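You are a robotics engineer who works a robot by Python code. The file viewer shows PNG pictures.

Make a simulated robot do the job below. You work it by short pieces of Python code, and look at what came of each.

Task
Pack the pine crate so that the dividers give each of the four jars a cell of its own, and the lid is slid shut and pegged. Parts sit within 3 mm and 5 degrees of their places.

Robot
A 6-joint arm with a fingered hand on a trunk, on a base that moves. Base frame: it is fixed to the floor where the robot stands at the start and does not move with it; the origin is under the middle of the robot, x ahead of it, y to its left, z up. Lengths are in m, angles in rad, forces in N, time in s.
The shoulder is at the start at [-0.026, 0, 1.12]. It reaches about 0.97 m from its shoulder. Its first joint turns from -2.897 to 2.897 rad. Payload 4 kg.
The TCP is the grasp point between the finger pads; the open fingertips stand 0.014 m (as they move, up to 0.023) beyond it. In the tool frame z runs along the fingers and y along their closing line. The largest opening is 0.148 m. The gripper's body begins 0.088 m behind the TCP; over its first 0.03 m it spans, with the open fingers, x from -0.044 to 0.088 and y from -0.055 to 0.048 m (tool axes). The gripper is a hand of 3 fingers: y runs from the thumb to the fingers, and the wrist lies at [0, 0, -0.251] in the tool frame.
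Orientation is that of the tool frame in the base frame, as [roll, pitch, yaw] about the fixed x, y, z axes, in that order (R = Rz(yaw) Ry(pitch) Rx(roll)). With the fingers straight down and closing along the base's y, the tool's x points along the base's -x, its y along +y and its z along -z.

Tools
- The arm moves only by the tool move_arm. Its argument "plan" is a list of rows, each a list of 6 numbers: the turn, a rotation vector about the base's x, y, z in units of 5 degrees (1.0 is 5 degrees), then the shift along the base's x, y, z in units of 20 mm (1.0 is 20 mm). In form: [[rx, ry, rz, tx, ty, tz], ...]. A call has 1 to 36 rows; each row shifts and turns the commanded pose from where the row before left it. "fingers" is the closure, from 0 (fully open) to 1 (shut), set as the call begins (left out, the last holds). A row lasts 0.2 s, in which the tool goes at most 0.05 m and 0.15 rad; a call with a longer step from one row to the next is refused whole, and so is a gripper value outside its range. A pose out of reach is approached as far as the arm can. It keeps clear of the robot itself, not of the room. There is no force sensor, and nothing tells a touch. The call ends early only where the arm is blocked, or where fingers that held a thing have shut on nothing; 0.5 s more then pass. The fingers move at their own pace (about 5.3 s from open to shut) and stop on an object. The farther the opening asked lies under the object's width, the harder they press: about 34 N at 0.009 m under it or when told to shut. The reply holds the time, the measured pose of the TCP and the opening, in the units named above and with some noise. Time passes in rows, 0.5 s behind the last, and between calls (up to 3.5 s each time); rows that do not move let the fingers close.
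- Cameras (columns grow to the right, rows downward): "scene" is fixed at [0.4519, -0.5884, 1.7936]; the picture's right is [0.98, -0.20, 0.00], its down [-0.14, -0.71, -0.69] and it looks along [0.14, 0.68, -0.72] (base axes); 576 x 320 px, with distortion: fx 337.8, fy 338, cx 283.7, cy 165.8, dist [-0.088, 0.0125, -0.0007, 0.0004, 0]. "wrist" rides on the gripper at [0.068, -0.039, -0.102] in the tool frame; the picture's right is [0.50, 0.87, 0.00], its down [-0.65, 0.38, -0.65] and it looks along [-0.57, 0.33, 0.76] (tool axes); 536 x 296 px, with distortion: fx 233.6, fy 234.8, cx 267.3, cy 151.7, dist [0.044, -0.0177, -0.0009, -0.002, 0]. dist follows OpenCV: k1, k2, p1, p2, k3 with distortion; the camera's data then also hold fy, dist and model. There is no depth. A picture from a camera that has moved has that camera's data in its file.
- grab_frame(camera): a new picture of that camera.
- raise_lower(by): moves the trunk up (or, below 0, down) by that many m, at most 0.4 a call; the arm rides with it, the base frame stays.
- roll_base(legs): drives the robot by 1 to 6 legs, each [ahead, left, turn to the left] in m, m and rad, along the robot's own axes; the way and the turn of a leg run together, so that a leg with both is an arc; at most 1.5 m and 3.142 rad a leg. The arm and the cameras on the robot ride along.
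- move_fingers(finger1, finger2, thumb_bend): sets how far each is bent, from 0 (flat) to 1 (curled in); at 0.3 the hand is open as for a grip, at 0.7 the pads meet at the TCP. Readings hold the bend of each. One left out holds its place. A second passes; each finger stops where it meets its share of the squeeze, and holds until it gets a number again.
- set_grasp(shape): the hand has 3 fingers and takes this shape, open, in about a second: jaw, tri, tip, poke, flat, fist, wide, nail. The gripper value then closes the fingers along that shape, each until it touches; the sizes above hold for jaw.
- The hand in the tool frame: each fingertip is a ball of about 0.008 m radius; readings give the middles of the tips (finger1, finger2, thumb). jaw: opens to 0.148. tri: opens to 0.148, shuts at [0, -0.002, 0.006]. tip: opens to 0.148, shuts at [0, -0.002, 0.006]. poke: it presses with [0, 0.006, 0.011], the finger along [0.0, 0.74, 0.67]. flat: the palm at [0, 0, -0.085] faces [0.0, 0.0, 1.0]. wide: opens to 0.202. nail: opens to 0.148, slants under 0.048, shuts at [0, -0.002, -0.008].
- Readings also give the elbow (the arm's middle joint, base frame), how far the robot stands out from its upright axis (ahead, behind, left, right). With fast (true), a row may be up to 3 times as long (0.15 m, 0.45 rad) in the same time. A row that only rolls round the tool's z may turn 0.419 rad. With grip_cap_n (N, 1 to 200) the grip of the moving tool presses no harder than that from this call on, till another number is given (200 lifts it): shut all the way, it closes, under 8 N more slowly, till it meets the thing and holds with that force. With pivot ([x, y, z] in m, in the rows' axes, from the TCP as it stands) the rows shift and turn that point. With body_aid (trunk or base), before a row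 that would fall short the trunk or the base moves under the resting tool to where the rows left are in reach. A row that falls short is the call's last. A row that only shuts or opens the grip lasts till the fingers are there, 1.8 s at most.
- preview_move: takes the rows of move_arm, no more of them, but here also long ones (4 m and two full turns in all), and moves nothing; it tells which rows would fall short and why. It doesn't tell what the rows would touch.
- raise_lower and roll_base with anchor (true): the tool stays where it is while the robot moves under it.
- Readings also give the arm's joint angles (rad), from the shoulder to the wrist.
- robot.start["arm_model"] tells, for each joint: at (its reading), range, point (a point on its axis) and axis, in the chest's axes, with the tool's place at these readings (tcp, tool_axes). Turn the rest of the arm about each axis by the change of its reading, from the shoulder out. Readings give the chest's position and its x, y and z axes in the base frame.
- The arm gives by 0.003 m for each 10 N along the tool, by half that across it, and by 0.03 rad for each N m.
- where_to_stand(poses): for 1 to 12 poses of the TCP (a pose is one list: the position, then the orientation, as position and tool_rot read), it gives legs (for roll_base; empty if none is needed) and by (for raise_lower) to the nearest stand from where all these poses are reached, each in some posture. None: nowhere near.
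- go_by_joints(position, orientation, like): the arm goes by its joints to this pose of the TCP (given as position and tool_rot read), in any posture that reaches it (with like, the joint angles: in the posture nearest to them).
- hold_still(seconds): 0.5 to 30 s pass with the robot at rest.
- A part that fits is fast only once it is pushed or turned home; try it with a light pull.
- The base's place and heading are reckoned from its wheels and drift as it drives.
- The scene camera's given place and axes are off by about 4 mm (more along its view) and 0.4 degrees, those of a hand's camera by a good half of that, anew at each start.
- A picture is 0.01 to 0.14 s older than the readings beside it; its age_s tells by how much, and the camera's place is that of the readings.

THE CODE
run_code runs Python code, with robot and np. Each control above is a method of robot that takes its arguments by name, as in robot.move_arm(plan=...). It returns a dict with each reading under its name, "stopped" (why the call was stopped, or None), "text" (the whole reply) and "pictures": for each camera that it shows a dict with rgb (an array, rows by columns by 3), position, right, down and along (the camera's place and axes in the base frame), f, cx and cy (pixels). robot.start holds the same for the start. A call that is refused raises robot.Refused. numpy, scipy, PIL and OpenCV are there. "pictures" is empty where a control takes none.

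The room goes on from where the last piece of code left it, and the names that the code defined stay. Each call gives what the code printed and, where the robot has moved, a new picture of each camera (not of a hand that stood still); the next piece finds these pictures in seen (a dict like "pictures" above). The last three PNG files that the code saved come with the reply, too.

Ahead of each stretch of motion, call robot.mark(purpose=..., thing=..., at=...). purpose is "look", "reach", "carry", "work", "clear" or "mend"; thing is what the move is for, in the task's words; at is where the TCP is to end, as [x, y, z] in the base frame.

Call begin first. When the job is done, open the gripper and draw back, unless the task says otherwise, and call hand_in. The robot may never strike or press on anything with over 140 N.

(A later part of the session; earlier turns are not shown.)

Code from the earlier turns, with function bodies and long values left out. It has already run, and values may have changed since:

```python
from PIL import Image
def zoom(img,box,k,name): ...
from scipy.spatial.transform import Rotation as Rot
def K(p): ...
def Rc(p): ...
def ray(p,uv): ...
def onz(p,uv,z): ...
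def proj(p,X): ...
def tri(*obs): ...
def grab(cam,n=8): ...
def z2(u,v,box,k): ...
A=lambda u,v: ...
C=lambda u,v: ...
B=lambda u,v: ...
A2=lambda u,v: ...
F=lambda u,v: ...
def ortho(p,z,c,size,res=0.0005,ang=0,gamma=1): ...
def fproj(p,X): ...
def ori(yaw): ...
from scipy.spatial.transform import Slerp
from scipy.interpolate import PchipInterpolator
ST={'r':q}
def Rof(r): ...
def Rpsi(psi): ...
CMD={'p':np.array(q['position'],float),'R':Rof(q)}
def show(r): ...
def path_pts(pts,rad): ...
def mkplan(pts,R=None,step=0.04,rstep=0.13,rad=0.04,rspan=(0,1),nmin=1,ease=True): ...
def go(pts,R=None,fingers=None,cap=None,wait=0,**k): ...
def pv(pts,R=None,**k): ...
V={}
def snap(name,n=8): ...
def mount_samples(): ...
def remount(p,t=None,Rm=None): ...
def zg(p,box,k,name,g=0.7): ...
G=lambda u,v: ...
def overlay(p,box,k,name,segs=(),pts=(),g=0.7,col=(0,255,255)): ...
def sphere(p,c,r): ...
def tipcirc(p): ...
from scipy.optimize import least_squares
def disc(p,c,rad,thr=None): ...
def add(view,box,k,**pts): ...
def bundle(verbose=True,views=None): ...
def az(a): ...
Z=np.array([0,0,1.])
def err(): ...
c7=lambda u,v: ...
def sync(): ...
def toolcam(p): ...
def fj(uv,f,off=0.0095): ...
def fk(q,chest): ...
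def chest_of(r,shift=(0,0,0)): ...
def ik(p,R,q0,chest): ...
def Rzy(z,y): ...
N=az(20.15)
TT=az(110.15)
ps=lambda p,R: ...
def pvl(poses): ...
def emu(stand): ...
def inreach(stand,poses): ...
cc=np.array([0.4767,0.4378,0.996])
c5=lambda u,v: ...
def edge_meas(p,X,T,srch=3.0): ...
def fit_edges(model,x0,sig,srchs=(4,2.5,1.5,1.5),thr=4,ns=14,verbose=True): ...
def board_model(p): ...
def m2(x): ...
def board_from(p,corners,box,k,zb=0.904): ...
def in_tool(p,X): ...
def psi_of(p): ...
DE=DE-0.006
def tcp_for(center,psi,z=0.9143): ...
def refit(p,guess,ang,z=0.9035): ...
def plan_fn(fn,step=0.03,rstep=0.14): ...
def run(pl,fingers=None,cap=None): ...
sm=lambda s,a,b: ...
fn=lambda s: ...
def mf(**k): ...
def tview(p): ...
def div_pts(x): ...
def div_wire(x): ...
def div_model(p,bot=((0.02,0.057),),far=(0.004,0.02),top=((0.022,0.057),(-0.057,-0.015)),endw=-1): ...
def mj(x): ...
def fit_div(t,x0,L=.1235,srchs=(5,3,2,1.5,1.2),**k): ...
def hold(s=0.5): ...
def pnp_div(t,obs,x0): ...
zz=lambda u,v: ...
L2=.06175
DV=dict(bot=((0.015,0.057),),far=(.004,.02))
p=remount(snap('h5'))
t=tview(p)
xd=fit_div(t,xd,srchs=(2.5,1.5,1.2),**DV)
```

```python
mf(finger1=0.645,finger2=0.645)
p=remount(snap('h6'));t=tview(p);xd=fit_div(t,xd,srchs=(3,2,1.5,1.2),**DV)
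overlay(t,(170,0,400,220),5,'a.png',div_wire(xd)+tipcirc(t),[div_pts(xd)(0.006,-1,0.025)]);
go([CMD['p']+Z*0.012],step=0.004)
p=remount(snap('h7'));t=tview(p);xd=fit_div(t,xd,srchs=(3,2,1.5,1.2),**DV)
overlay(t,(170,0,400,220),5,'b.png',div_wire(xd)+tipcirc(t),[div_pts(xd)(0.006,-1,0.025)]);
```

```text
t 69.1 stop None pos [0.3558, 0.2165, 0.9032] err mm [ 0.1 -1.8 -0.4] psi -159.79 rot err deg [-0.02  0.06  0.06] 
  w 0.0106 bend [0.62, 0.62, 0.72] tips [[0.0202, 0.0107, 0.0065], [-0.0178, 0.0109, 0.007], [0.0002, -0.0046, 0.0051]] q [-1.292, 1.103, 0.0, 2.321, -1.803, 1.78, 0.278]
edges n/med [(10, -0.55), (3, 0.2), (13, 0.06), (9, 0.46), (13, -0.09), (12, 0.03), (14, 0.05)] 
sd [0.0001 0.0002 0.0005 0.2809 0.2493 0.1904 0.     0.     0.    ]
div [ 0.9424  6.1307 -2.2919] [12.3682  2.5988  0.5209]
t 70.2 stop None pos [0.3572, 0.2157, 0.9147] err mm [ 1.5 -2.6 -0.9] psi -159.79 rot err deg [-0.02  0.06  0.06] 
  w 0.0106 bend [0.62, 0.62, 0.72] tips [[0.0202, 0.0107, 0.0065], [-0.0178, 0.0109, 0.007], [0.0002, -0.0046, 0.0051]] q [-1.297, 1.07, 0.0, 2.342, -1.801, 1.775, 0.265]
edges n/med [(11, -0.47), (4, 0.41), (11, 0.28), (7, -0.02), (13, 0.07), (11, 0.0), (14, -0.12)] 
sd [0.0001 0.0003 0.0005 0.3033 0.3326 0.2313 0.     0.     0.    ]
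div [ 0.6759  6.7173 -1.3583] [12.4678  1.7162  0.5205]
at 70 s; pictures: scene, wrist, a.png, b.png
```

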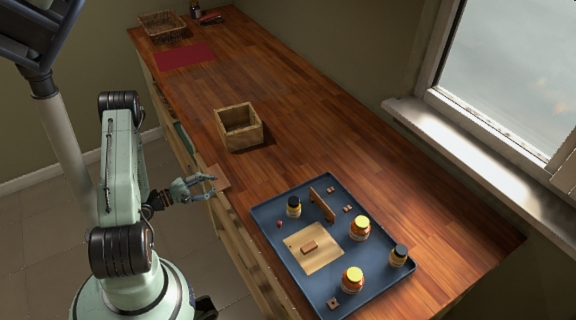

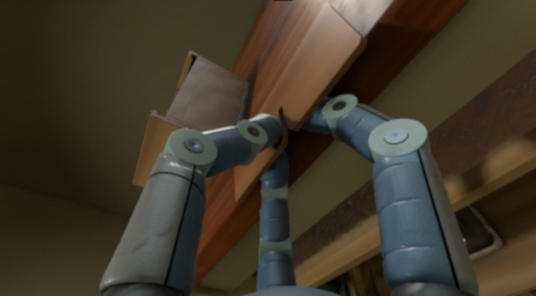

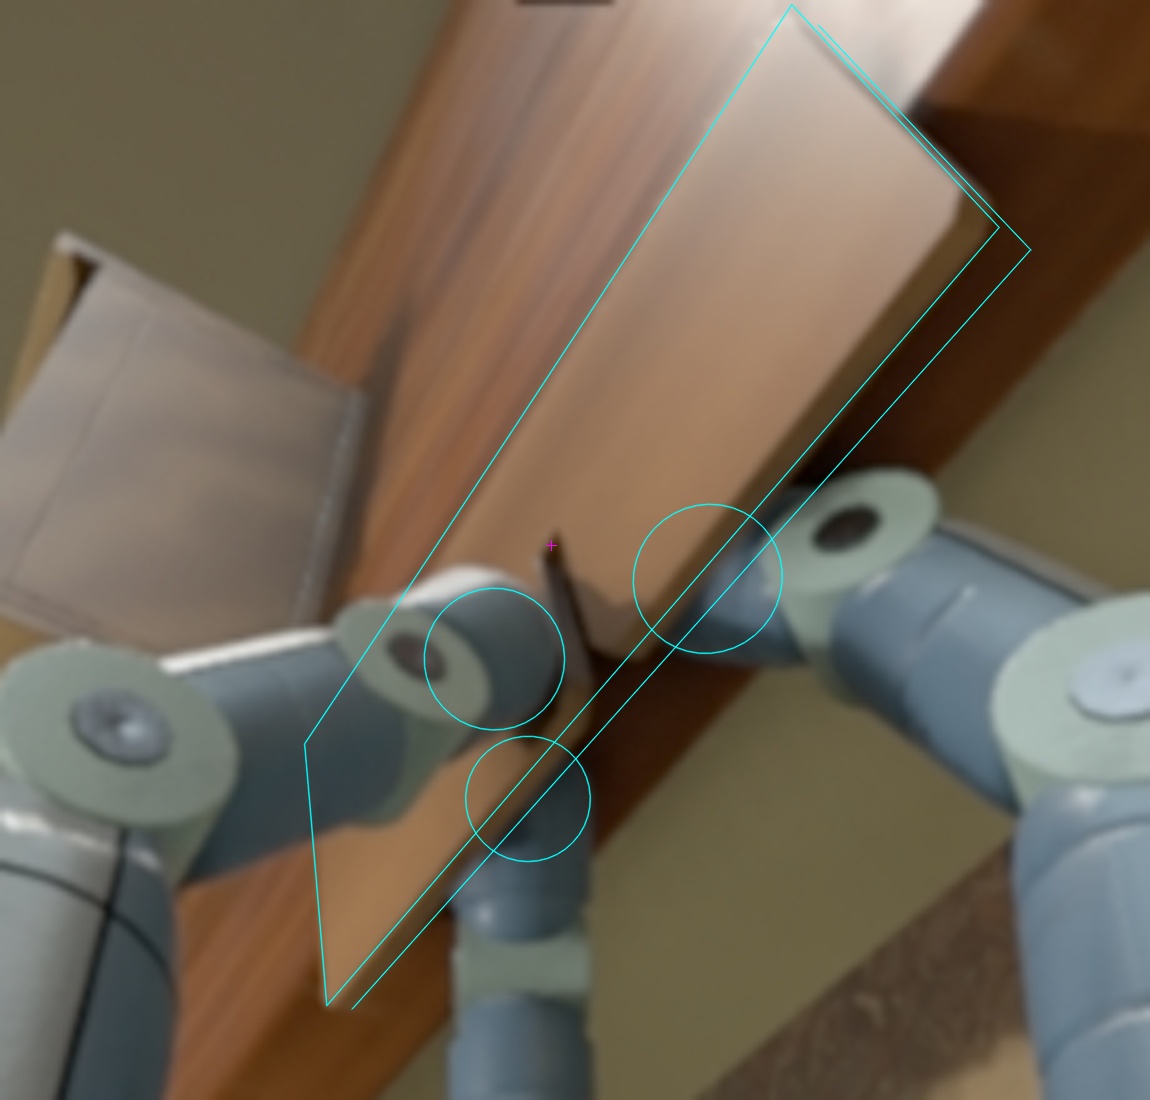

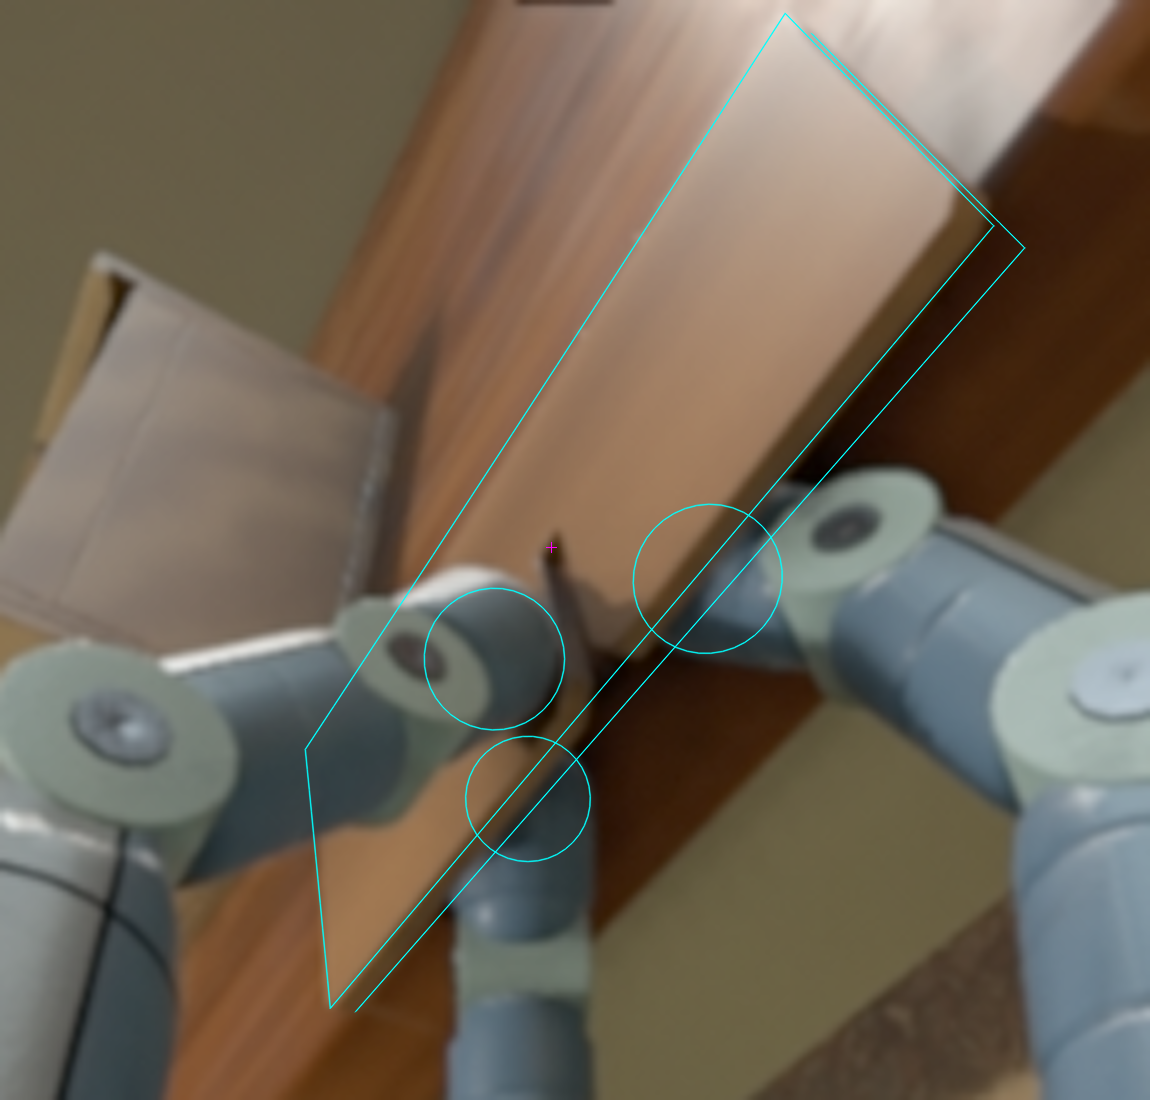

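```python
def fit_div(t,x0,L=.1235,srchs=(2,1.5,1.2),**k):
    x0=np.array(x0,float);x0[6:]=[L,.05,.0036]
    x=fit_edges(div_model(t,**k),x0,[.003,.003,.003,4,3,3,1e-6,1e-6,1e-6],srchs=srchs);print('div',x[:3]*1000,x[3:6]);return x
xd=pnp_div(t,[((L2,-1,.05),zz(790,12)),((L2,-1,0),zz(968,198)),((-L2,-1,0),zz(328,1010)),((.006,-1,.025),zz(552,540))],xd)
xd=fit_div(t,xd,**DV)
print('wheel n',onz(V['m8'],z2(283,160,(100,0),4),0.05)@N-DE)
def R_for(xd,psi): return Rpsi(psi)*Rot.from_rotvec(np.radians(xd[3:6])).inv()
R1=R_for(xd,192);R0=CMD['R'];p0=CMD['p'].copy();p1=N*(DE+0.115)+TT*0.09+Z*1.065
sp=PchipInterpolator([0,0.25,0.7,1],[p0,p0+N*0.05+Z*0.03,p0+N*0.11+Z*0.09,p1]);sl=Slerp([0,1],Rot.concatenate([R0,R1]))
pl=plan_fn(lambda s:(sp(s),sl(sm(s,0.1,0.95))),0.015,0.11)
tx=robot.preview_move(plan=pl[0])['text'];print(len(pl[0]),tx)
robot.mark(purpose='carry',thing='divider with the slot up',at=[0.476,0.437,0.96])
if tx.startswith('every'):
    run(pl)
    p=remount(snap('h8'));t=tview(p);xd=fit_div(t,xd,srchs=(3,2,1.5,1.2),**DV)
    overlay(t,(170,0,400,220),5,'a.png',div_wire(xd)+tipcirc(t),[div_pts(xd)(0.006,-1,0.025)]);
```

```text
edges n/med [(14, -0.11), (12, 0.08), (14, -0.01), (13, -0.11), (14, -0.03), (14, 0.03), (14, -0.0)] 
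sd [0.0001 0.0002 0.0004 0.1868 0.2469 0.1519 0.     0.     0.    ]
div [ 1.3716  4.1601 -3.1619] [ 8.6908  0.87   -0.9745]
wheel n -0.20944462484444007
22 every row is in reach
fingertips at the last pose, as now bent (base frame): [[0.469, 0.247, 1.059], [0.462, 0.286, 1.059], [0.481, 0.27, 1.059]]
t 75.1 stop None pos [0.4775, 0.2682, 1.0645] err mm [ 0.7 -2.6 -0.5] psi -168.72 rot err deg [ 0.37 -0.06  0.14] 
  w 0.007 bend [0.64, 0.62, 0.73] tips [[0.0146, 0.0132, 0.0062], [-0.0189, 0.012, 0.0063], [0.0007, -0.004, 0.003]] q [-0.565, 0.398, 0.0, 1.501, 0.042, 1.227, -2.436]
edges n/med [(0, None), (11, 0.17), (8, -0.14), (12, 0.0), (12, 0.05), (14, -0.05), (12, 0.14)] 
sd [0.0001 0.0002 0.0005 0.2828 0.2689 0.185  0.     0.     0.    ]
div [ 1.5117  4.6618 -4.8601] [ 8.0236  1.7384 -0.3967]
at 75 s; pictures: scene, wrist, a.png
```

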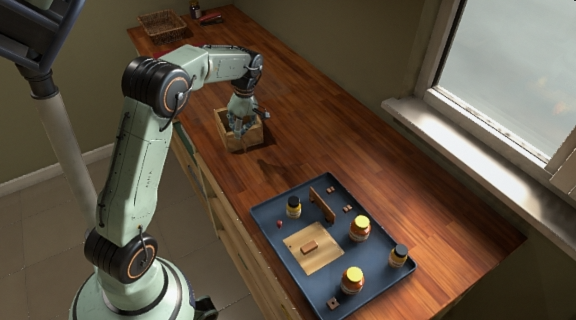

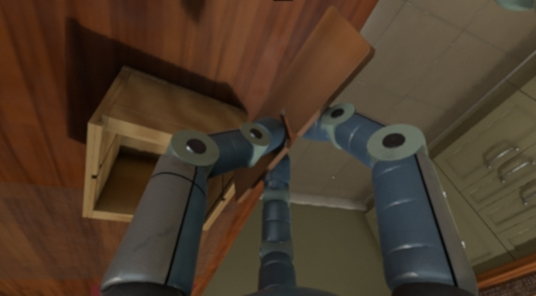

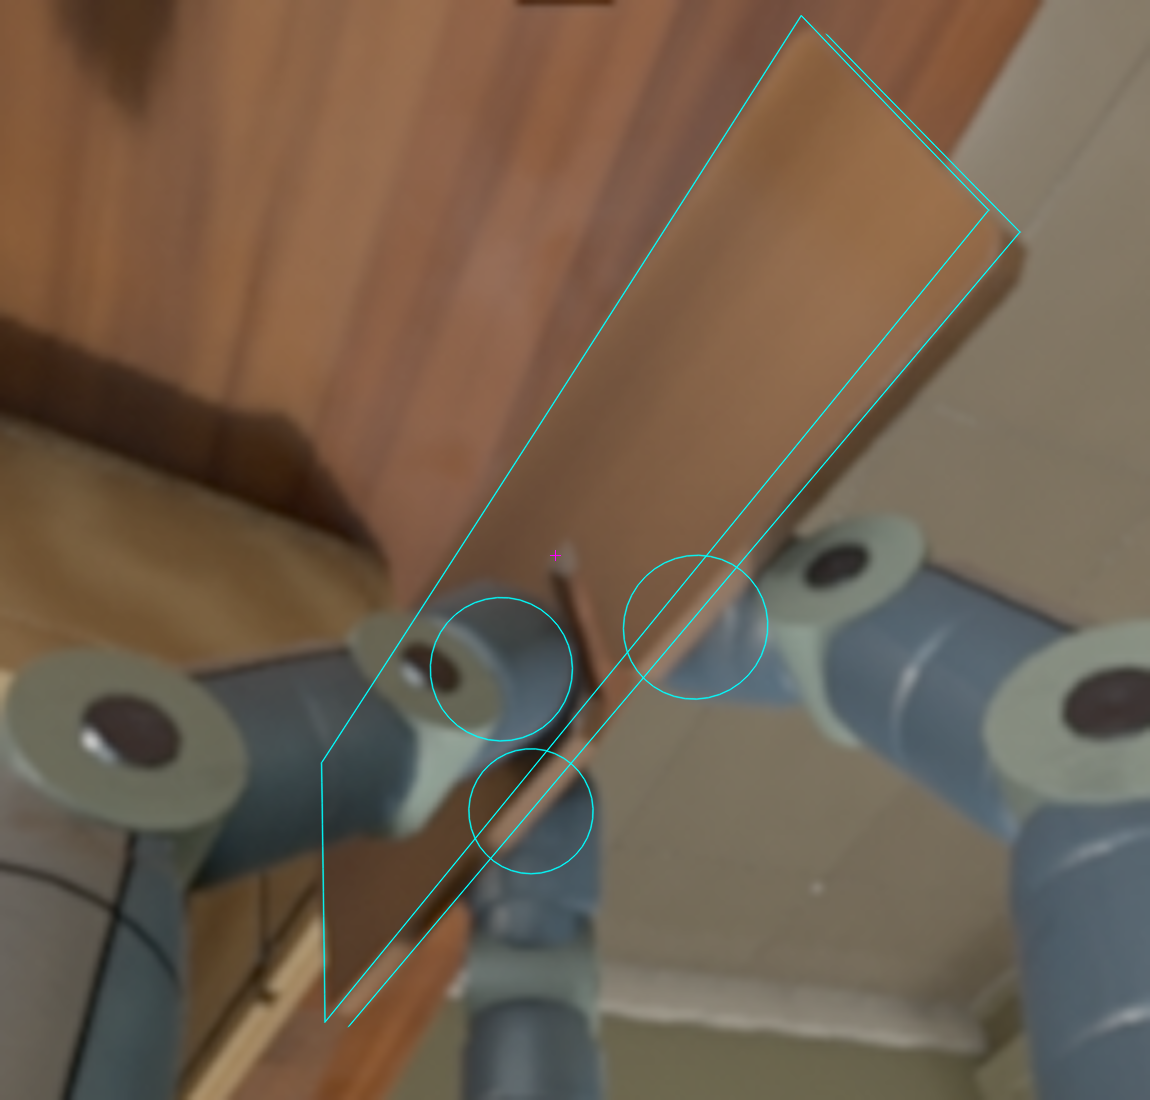

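```python
xd=pnp_div(t,[((L2,-1,.05),zz(808,22)),((L2,-1,0),zz(1010,240)),((-L2,-1,0),zz(326,1018)),((.006,-1,.025),zz(558,552))],xd)
xd=fit_div(t,xd,**DV)
r=robot.roll_base(legs=[[0.02,0.10,0]]);ST['r']=r;sync();print(r['text'])
def place_div(xd,center,psi,zbot):
    R=R_for(xd,psi);b=div_pts(xd)(0,0,.05);return np.array([center[0],center[1],zbot])-R.apply(b),R
tp,R=place_div(xd,cc-[0.002,0.002,0],192,1.012)
pv([tp],R)
go([tp],R,step=0.012)
p=remount(snap('i0'));t=tview(p);xd=fit_div(t,xd,srchs=(2.5,1.5,1.2),**DV)
overlay(t,(90,0,450,230),4,'a.png',div_wire(xd));zg(p,(170,0,400,220),6,'b.png')
```

```text
edges n/med [(13, -0.41), (13, 0.38), (13, 0.11), (13, -0.09), (12, 0.0), (13, -0.03), (13, -0.09)] 
sd [0.0001 0.0002 0.0004 0.2595 0.2703 0.1954 0.     0.     0.    ]
div [ 0.9564  7.0523 -3.1384] [11.8636  2.131   1.1224]
time: 76.9
position: [0.4594, 0.3729, 1.0641]
tool_rot: [2.992, 0.017, -1.374]
grip_width: 0.007
shape: fingers
bend: [0.64, 0.62, 0.73]
fingertips: [[0.0146, 0.0132, 0.0062], [-0.0189, 0.012, 0.0063], [0.0007, -0.004, 0.003]]
joint angles: [-0.565, 0.4, 0.0, 1.499, 0.042, 1.227, -2.436]
elbow: [0.3051, 0.1095, 1.4279]
trunk travel left (down, up): [-0.27, 0.047]
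robot x, y, heading: [0.1767, -0.0414, 0.352]
stands out: [0.502, 0.281, 0.349, 0.26]
chest position: [0.1273, -0.06, 1.1255]
chest axes: [[0.9292, 0.3431, -0.1373], [-0.3464, 0.9381, -0.0003], [0.1287, 0.0478, 0.9905]]
every row is in reach
fingertips at the last pose, as now bent (base frame): [[0.471, 0.419, 1.054], [0.465, 0.453, 1.054], [0.484, 0.438, 1.054]]
t 78.9 stop None pos [0.4812, 0.4373, 1.0569] err mm [ 0.7 -1.  -0.6] psi -166.64 rot err deg [ 0.25  0.22 -0.07] 
  w 0.007 bend [0.64, 0.62, 0.73] tips [[0.0146, 0.0132, 0.0062], [-0.0189, 0.012, 0.0063], [0.0007, -0.004, 0.003]] q [-0.583, 0.614, 0.0, 1.154, 0.094, 1.389, -2.456]
edges n/med [(10, -0.1), (14, 0.2), (14, 0.08), (14, -0.07), (14, 0.01), (14, -0.02), (14, 0.0)] 
sd [0.0001 0.0002 0.0004 0.2351 0.243  0.1826 0.     0.     0.    ]
div [ 0.9943  7.1775 -2.8578] [12.1789  2.0268  1.2433]
at 79 s; pictures: scene, wrist, a.png, b.png
```

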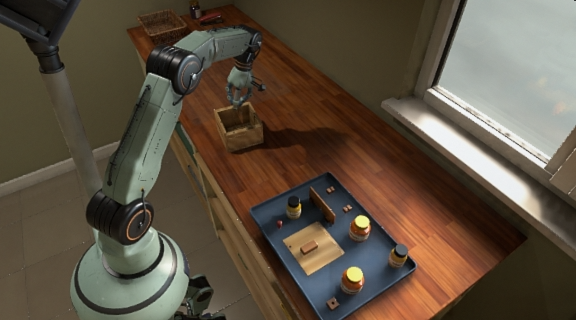

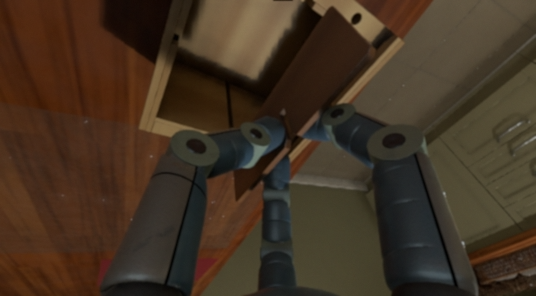

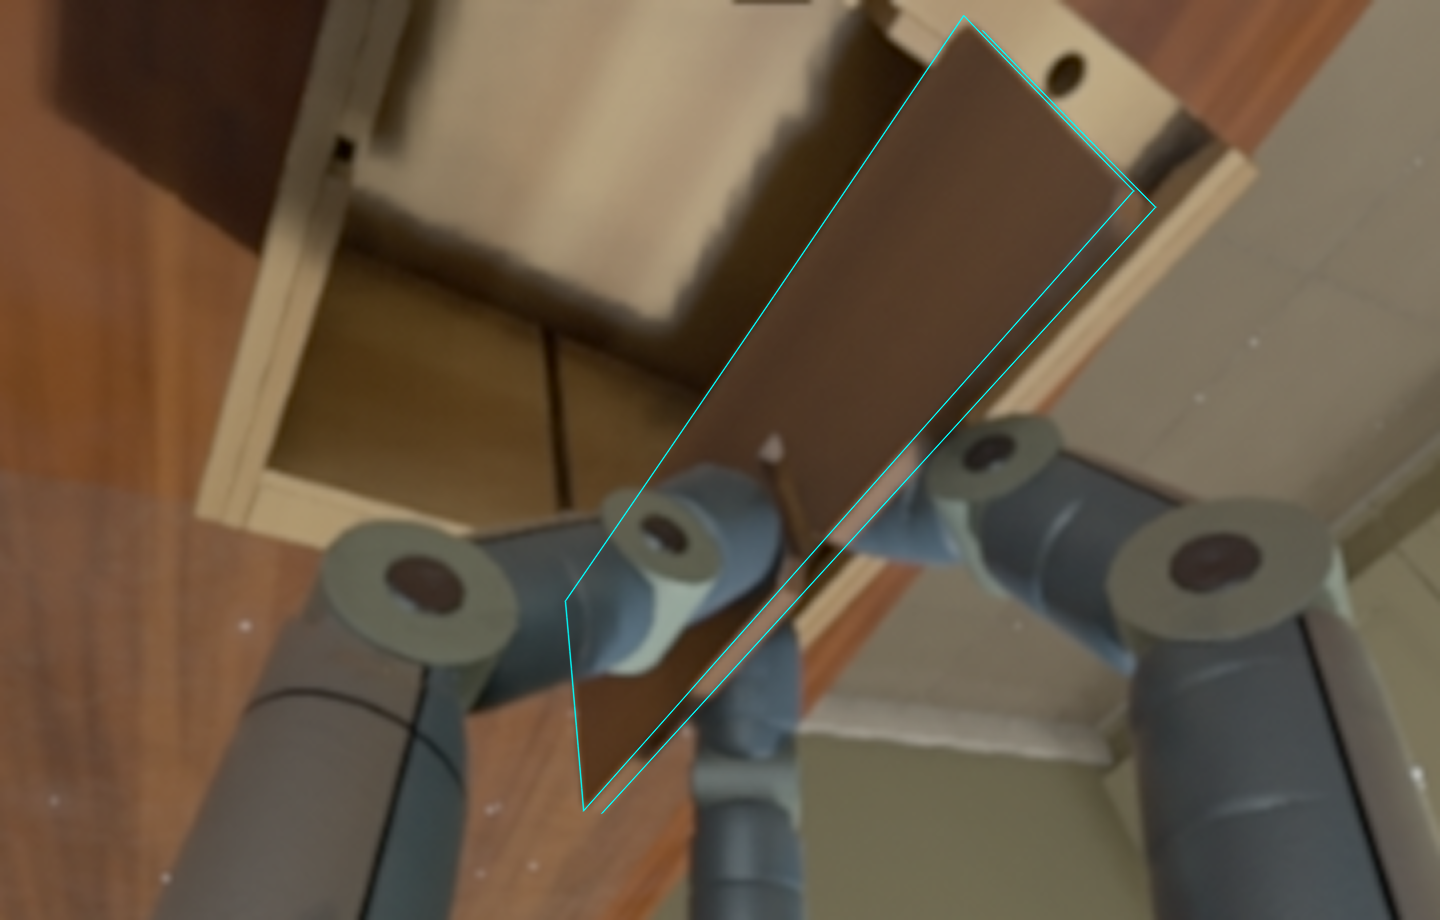

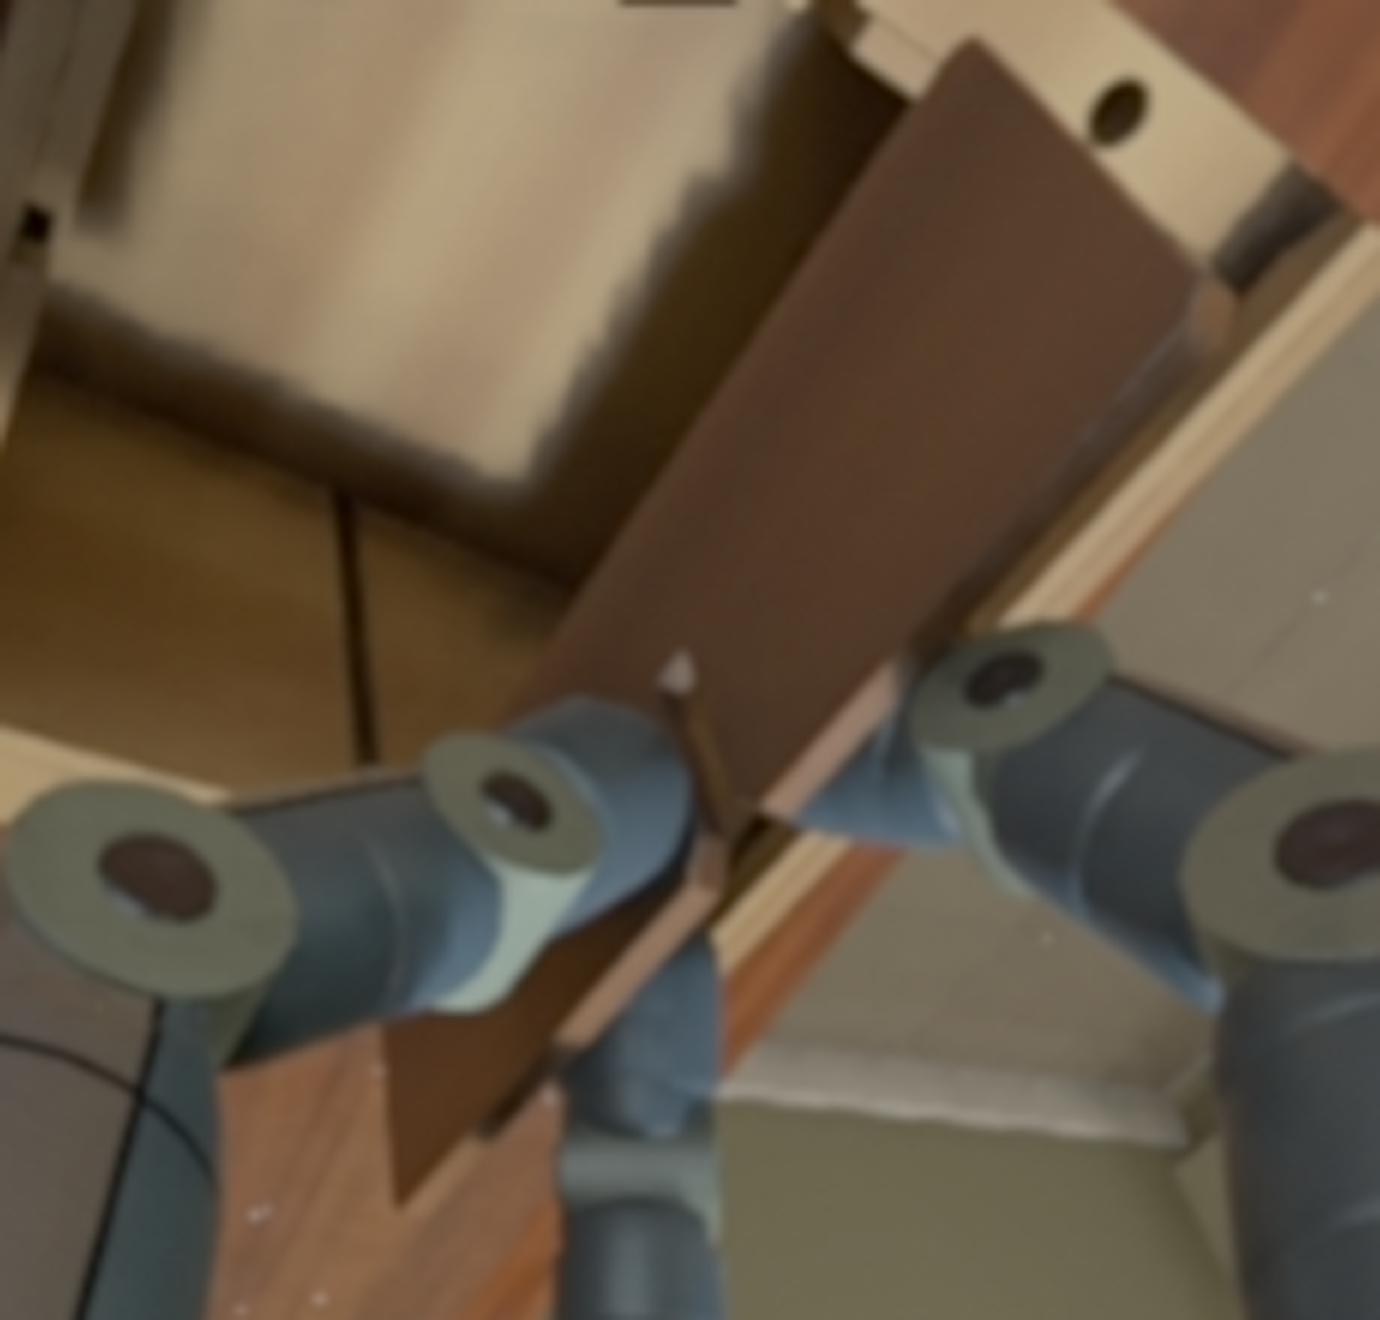

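```python
def finger_chain(tips):
    out=[]
    for tp,e in zip(tips,[np.array([.866,.5,0]),np.array([-.866,.5,0]),np.array([0,-1.,0])]):
        tp=np.array(tp);r=tp@e;off=tp-e*r;off[2]=0;rr=[0,0.007,0.029,0.05,0.082]
        out.append([tp+[0,0,0.001],e*np.interp(r,rr,[.015,.021,.041,.057,.078])+[0,0,-.013]+off*.8,e*np.interp(r,rr,[.035,.04,.056,.0645,.066])+[0,0,np.interp(r,rr,[-.04,-.04,-.043,-.048,-.0485])]+off*.5,e*.037+[0,0,-.097]])
    return np.array(out)
def hand_pts(p,n=8):
    C=finger_chain(p['tips']);P=np.concatenate([np.linspace(c[i],c[i+1],n) for c in C for i in range(3)]);return p['tcp']+P@p['R'].T
def ray_box(o,X,c,R,h,eps=0.0015):
    d=X-o;L=np.linalg.norm(d,axis=1);oo=(o-c)@R;dd=(d/L[:,None])@R;dd=np.where(np.abs(dd)<1e-9,1e-9,dd)
    t1=(-h-oo)/dd;t2=(h-oo)/dd;a=np.minimum(t1,t2).max(1);b=np.maximum(t1,t2).min(1);return (a<b)&(a<L-eps)&(b>0)
def visible(p,X,boxes):
    o=p['position'];d=X-o;L=np.linalg.norm(d,axis=1);d=d/L[:,None];H=hand_pts(p)-o;s=d@H.T
    dist=np.sqrt(np.maximum((H*H).sum(1)[None]-s*s,0));v=~((dist<0.0135)&(s<L[:,None]+0.005)&(s>0)).any(1)
    for b in list(boxes)+p.get('occ',[]): v&=~ray_box(o,X,*b)
    return v
def fit2(model,x0,sig,srchs=(4,2.5,1.5,1.5),thr=4,ds=0.004,verbose=True,pts=None):
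    "model(x) -> list of (view, segs, boxes); pts(x) -> extra residuals"
    x0=np.array(x0,float);sig=np.array(sig,float);fr=sig>1e-8;y=np.zeros(fr.sum())
    def X(y): x=x0.copy();x[fr]+=y*sig[fr];return x
    W=[[np.linspace(0,1,max(2,int(np.linalg.norm(B-A)/ds)+1)) for A,B in segs] for _,segs,_ in model(x0)]
    I=[np.concatenate([np.full(len(w),i) for i,w in enumerate(ws)]) for ws in W];W=[np.concatenate(ws)[:,None] for ws in W]
    def samp(segs,k): S=np.array(segs)[I[k]];return S[:,0]+(S[:,1]-S[:,0])*W[k],S[:,1]-S[:,0]
    for sr in srchs:
        M=[]
        for k,(p,segs,bx) in enumerate(model(X(y))):
            P,T=samp(segs,k);uv,n,st=edge_meas(p,P,T/np.linalg.norm(T,axis=1)[:,None],sr);M.append((uv,n,(st>thr)&visible(p,P,bx)))
        def f(y,raw=False):
            r=[((fproj(p,samp(segs,k)[0])-M[k][0])*M[k][1]).sum(1)[M[k][2]] for k,(p,segs,bx) in enumerate(model(X(y)))]
            return r if raw else np.concatenate([np.concatenate(r)/0.5,y]+([pts(X(y))] if pts else []))
        s=least_squares(f,y,loss='cauchy' if sr<3 else 'soft_l1',f_scale=1.5);y=s.x
    sd=np.zeros(len(x0));sd[fr]=np.sqrt(np.diag(np.linalg.pinv(s.jac.T@s.jac)))*sig[fr]
    if verbose: print('n/mad',[(len(r),round(float(np.median(np.abs(r))),2) if len(r) else None) for r in f(y,True)],'sd',sd[fr][:14])
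    return X(y)
DN=['Wo','Wi','Li','vF','vN','zt','zf','z0','vg','uh','vh']
D0=np.array([.0735,.0635,.0585,.076,-.076,.997,.983,.906,-.006,-.035,-.068])
def crate_geo(pose,D):
    Wo,Wi,Li,vF,vN,zt,zf,z0,vg,uh,vh=D;R=Rot.from_euler('z',pose[3],degrees=True).as_matrix();c=np.array(pose[:3]);P=lambda u,v,z:c+R@np.array([u,v,z]);S=[];e=.003
    for s in(-1,1):
        S+=[(P(s*Wo,vN+e,zt),P(s*Wo,vF-e,zt)),(P(s*Wi,vN+e,zt),P(s*Wi,vg-.006,zt)),(P(s*Wi,vg+.006,zt),P(s*Wi,Li-e,zt)),(P(s*.006,Li,zt),P(s*(Wi-e),Li,zt)),(P(s*.006,-Li,zf),P(s*(Wi-e),-Li,zf)),(P(s*(Wi+.002),vN,zt),P(s*(Wo-.002),vN,zt)),(P(s*Wo,vN,.905),P(s*Wo,vN,zt-.004))]
    S+=[(P(-Wo+e,vF,zt),P(Wo-e,vF,zt)),(P(-Wi+e,vN,zf),P(Wi-e,vN,zf))]
    def bx(u0,u1,v0,v1,z1): return (P((u0+u1)/2,(v0+v1)/2,(.899+z1)/2),R,np.array([u1-u0,v1-v0,z1-.899])/2-0.0003)
    return S,[bx(-Wo,-Wi,vN,vF,zt),bx(Wi,Wo,vN,vF,zt),bx(-Wo,Wo,Li,vF,zt),bx(-Wo,Wo,vN,-Li,zf)],P
def div_box(p,xd):
    Rd=Rot.from_rotvec(np.radians(xd[3:6])).as_matrix();return (p['tcp']+p['R']@div_pts(xd)(0,0,xd[7]/2),p['R']@Rd,np.array([xd[6]/2+.002,.004,xd[7]/2+.002]))
for n in('i0','h8'):V[n]['occ']=[div_box(V[n],xd)]
CP={'c0':{'FL':c7(1418,420),'FR':c7(940,1207),'NR':c7(80,1000),'hole':c7(236,305),'gRb':c7(543,800),'gFb':c7(957,605),'gL':c7(783,280),'gN':c7(271,587)},
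    'c1':{'NR':c5(1060,328)},
    'i0':{k:z2(*v,(90,0),4) for k,v in dict(FR=(194,514),NL=(1261,172),hole=(1066,74)).items()},
    'h1':{k:z2(*v,(150,20),5) for k,v in dict(NR=(160,138)).items()},'h8':{}}
def cpt(P,D,k):
    Wo,Wi,Li,vF,vN,zt,zf,z0,vg,uh,vh=D
    return P(*{'FL':(-Wo,vF,zt),'FR':(Wo,vF,zt),'NR':(Wo,vN,zt),'NL':(-Wo,vN,zt),'hole':(uh,vh,zf),'gRb':(Wi+.002,vg,z0),'gFb':(0,Li,z0),'gL':(-Wi,vg,zt),'gN':(0,-Li,zf)}[k])
vs=['c0','c1','h1','h8','i0']
def poses(x):
    a=x[11:15];b=a+x[15:19];c=b+x[19:23]
    return {'c0':a,'c1':a+x[23:27],'h1':b+x[27:31],'h8':b,'i0':c}
mod=lambda x:[(V[v],)+crate_geo(poses(x)[v],x[:11])[:2] for v in vs]
ptr=lambda x:np.concatenate([(fproj(V[v],cpt(crate_geo(poses(x)[v],x[:11])[2],x[:11],k))-uv)/(0.3 if k=='hole' else 0.7) for v in vs for k,uv in CP[v].items()])
x0=np.r_[D0,.4767,.4378,0,11.8,-.0015,-.001,0,0,np.zeros(12)]
sg=np.r_[np.full(11,.003),.003,.003,0,1,.002,.002,.0004,.3,.002,.002,.0004,.3,.0006,.0006,.0004,.05,.0008,.0008,.0008,.05]
x1=least_squares(lambda y:np.r_[ptr(x0+y*sg),y],np.zeros(len(x0))).x*sg+x0
xc=fit2(mod,x1,sg,pts=ptr,srchs=(3,2,1.5))
D=xc[:11];print(dict(zip(DN,D.round(4))),poses(xc))
ims=[overlay(V[v],(60,0,440,240),2,None,crate_geo(poses(xc)[v],D)[0]) for v in('c0','c1','h1','h8')]
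Image.fromarray(np.vstack([np.hstack(ims[:2]),np.hstack(ims[2:])])).save('a.png')
overlay(V['i0'],(120,0,420,200),5,'b.png',crate_geo(poses(xc)['i0'],D)[0]);
```

```text
n/mad [(251, 0.1), (46, 0.1), (69, 0.12), (138, 0.1), (105, 0.16)] sd [0.0002 0.0002 0.0002 0.0002 0.0002 0.0006 0.0006 0.0015 0.0005 0.0003
 0.0003 0.0003 0.0002 0.0444]
{'Wo': np.float64(0.0729), 'Wi': np.float64(0.0638), 'Li': np.float64(0.0578), 'vF': np.float64(0.0752), 'vN': np.float64(-0.0751), 'zt': np.float64(0.9953), 'zf': np.float64(0.9822), 'z0': np.float64(0.9101), 'vg': np.float64(-0.0054), 'uh': np.float64(-0.036), 'vh': np.float64(-0.0683)} {'c0': array([ 0.4765,  0.4389,  0.    , 11.9999]), 'c1': array([ 0.477 ,  0.4388,  0.0002, 12.0154]), 'h1': array([ 0.4739,  0.4396,  0.0016, 12.5067]), 'h8': array([ 0.474 ,  0.4393,  0.0013, 12.504 ]), 'i0': array([ 0.4731,  0.4411, -0.0003, 12.5788])}
at 79 s; pictures: a.png, b.png
```

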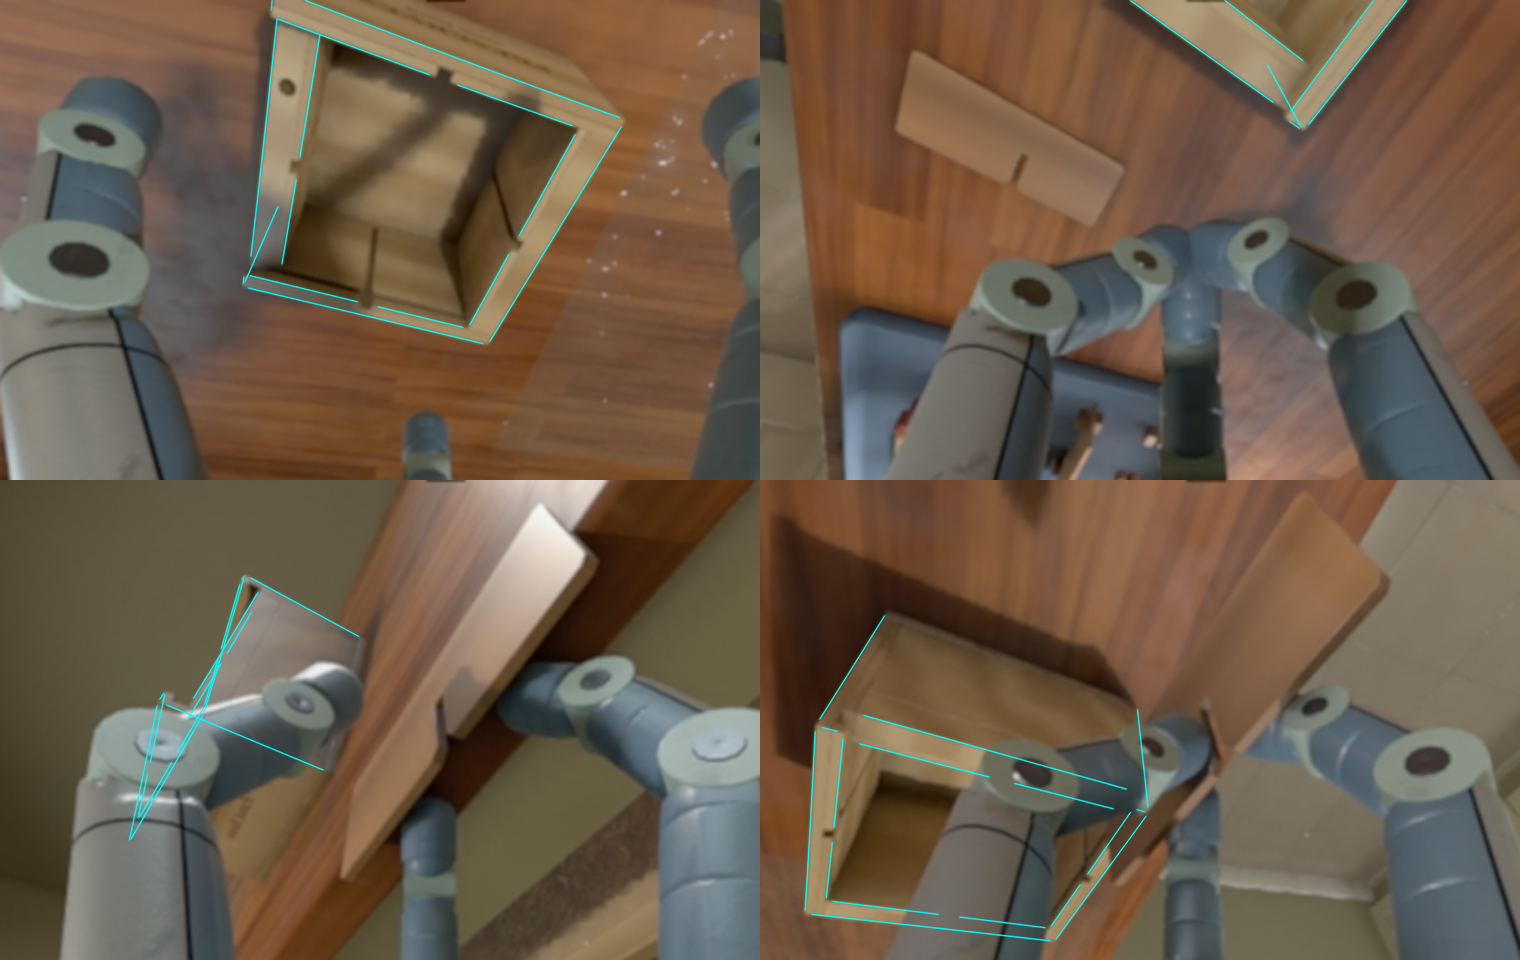

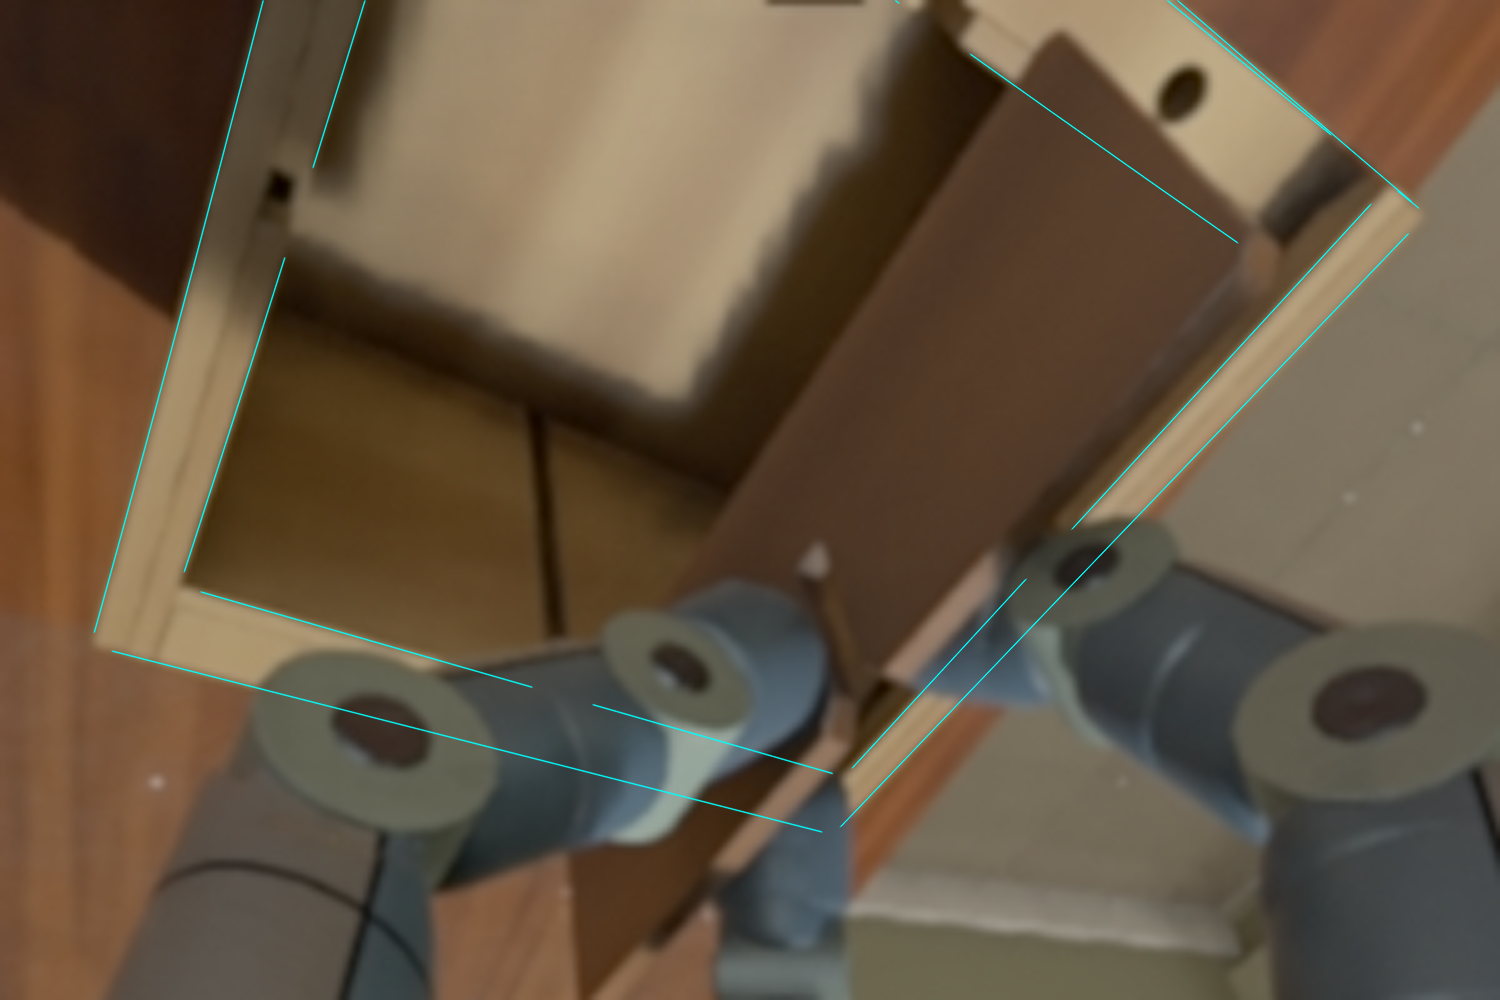

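```python
CPOSE=poses(xc)['i0'].copy()
def fit_div(t,x0,L=.123,H=.0498,srchs=(2,1.5,1.2),**k):
    x0=np.array(x0,float);x0[6:]=[L,H,.0036]
    x=fit_edges(div_model(t,**k),x0,[.003,.003,.003,4,3,3,1e-6,1e-6,1e-6],srchs=srchs);print('div',x[:3]*1000,x[3:6]);return x
def fit_crate(p,pose=None,srchs=(3,2,1.5),zs=0.001):
    pose=CPOSE if pose is None else pose
    x=fit2(lambda x:[(p,)+crate_geo(x,D)[:2]],pose,[.002,.002,zs,.5],srchs=srchs);print('crate',x);return x
def div_in_crate(p,xd,pose):
    Rz=Rot.from_euler('z',pose[3],degrees=True).as_matrix();P=div_pts(xd);f=lambda *a:(Rz.T@(p['tcp']+p['R']@P(*a)-pose[:3])*1000).round(1)
    print('bottom +x',f(xd[6]/2,0,xd[7]),'-x',f(-xd[6]/2,0,xd[7]),'| top +x',f(xd[6]/2,0,0),'-x',f(-xd[6]/2,0,0))
def rerr(): return Rof(ST['r'])*CMD['R'].inv()
def div_target(xd,pose,zbot,dpsi=180,v=0):
    R=R_for(xd,pose[3]+dpsi);return pose[:3]+az(pose[3]+90)*v+Z*zbot-R.apply(div_pts(xd)(0,0,xd[7])),R
p=V['i0'];xd=fit_div(tview(p),xd,**DV);div_in_crate(p,xd,CPOSE)
tp,R=div_target(xd,CPOSE,0.9985)
go([tp-err()],rerr().inv()*R,step=0.005)
def look_div(name,**k):
    global xd,CPOSE,p
    p=remount(snap(name));xd=fit_div(tview(p),xd,L=xd[6],H=xd[7],**{**DV,**k});p['occ']=[div_box(p,xd)];CPOSE=fit_crate(p);div_in_crate(p,xd,CPOSE)
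    overlay(p,(120,0,420,220),5,'a.png',crate_geo(CPOSE,D)[0]+[[p['tcp']+p['R']@a for a in s_] for s_ in div_wire(xd)]);zg(p,(200,0,400,150),7,'b.png')
look_div('i1')
```

```text
edges n/med [(10, -0.15), (12, 0.24), (14, 0.07), (14, -0.09), (14, 0.0), (14, -0.03), (14, -0.0)] 
sd [0.0001 0.0002 0.0004 0.2362 0.2429 0.1823 0.     0.     0.    ]
div [ 1.2603  6.975  -3.247 ] [12.1864  2.0361  1.2433]
bottom +x [   0.2  -68.2 1011.6] -x [   1.9   54.8 1012.4] | top +x [   0.1  -68.5 1061.4] -x [   1.8   54.5 1062.2]
t 80.2 stop None pos [0.4784, 0.4433, 1.0444] err mm [ 0.3 -1.7  0.4] psi -165.75 rot err deg [0.21 0.23 0.13] 
  w 0.007 bend [0.64, 0.62, 0.73] tips [[0.0146, 0.0132, 0.0062], [-0.0189, 0.012, 0.0063], [0.0007, -0.004, 0.003]] q [-0.592, 0.644, 0.0, 1.141, 0.089, 1.382, -2.463]
edges n/med [(8, -0.1), (12, 0.14), (14, 0.07), (14, -0.22), (14, -0.01), (13, -0.02), (14, 0.01)] 
sd [0.0001 0.0002 0.0004 0.2597 0.2899 0.2141 0.     0.     0.    ]
div [ 1.2792  7.0645 -3.1057] [12.2681  1.8661  1.3113]
n/mad [(99, 0.2)] sd [0.0001 0.0001 0.0001 0.0624]
crate [ 0.4725  0.441   0.0006 12.6759]
bottom +x [  0.1 -62.  998.3] -x [  0.1  61.  998.6] | top +x [   0.1  -62.1 1048.1] -x [   0.    60.9 1048.4]
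at 80 s; pictures: scene, wrist, a.png, b.png
```

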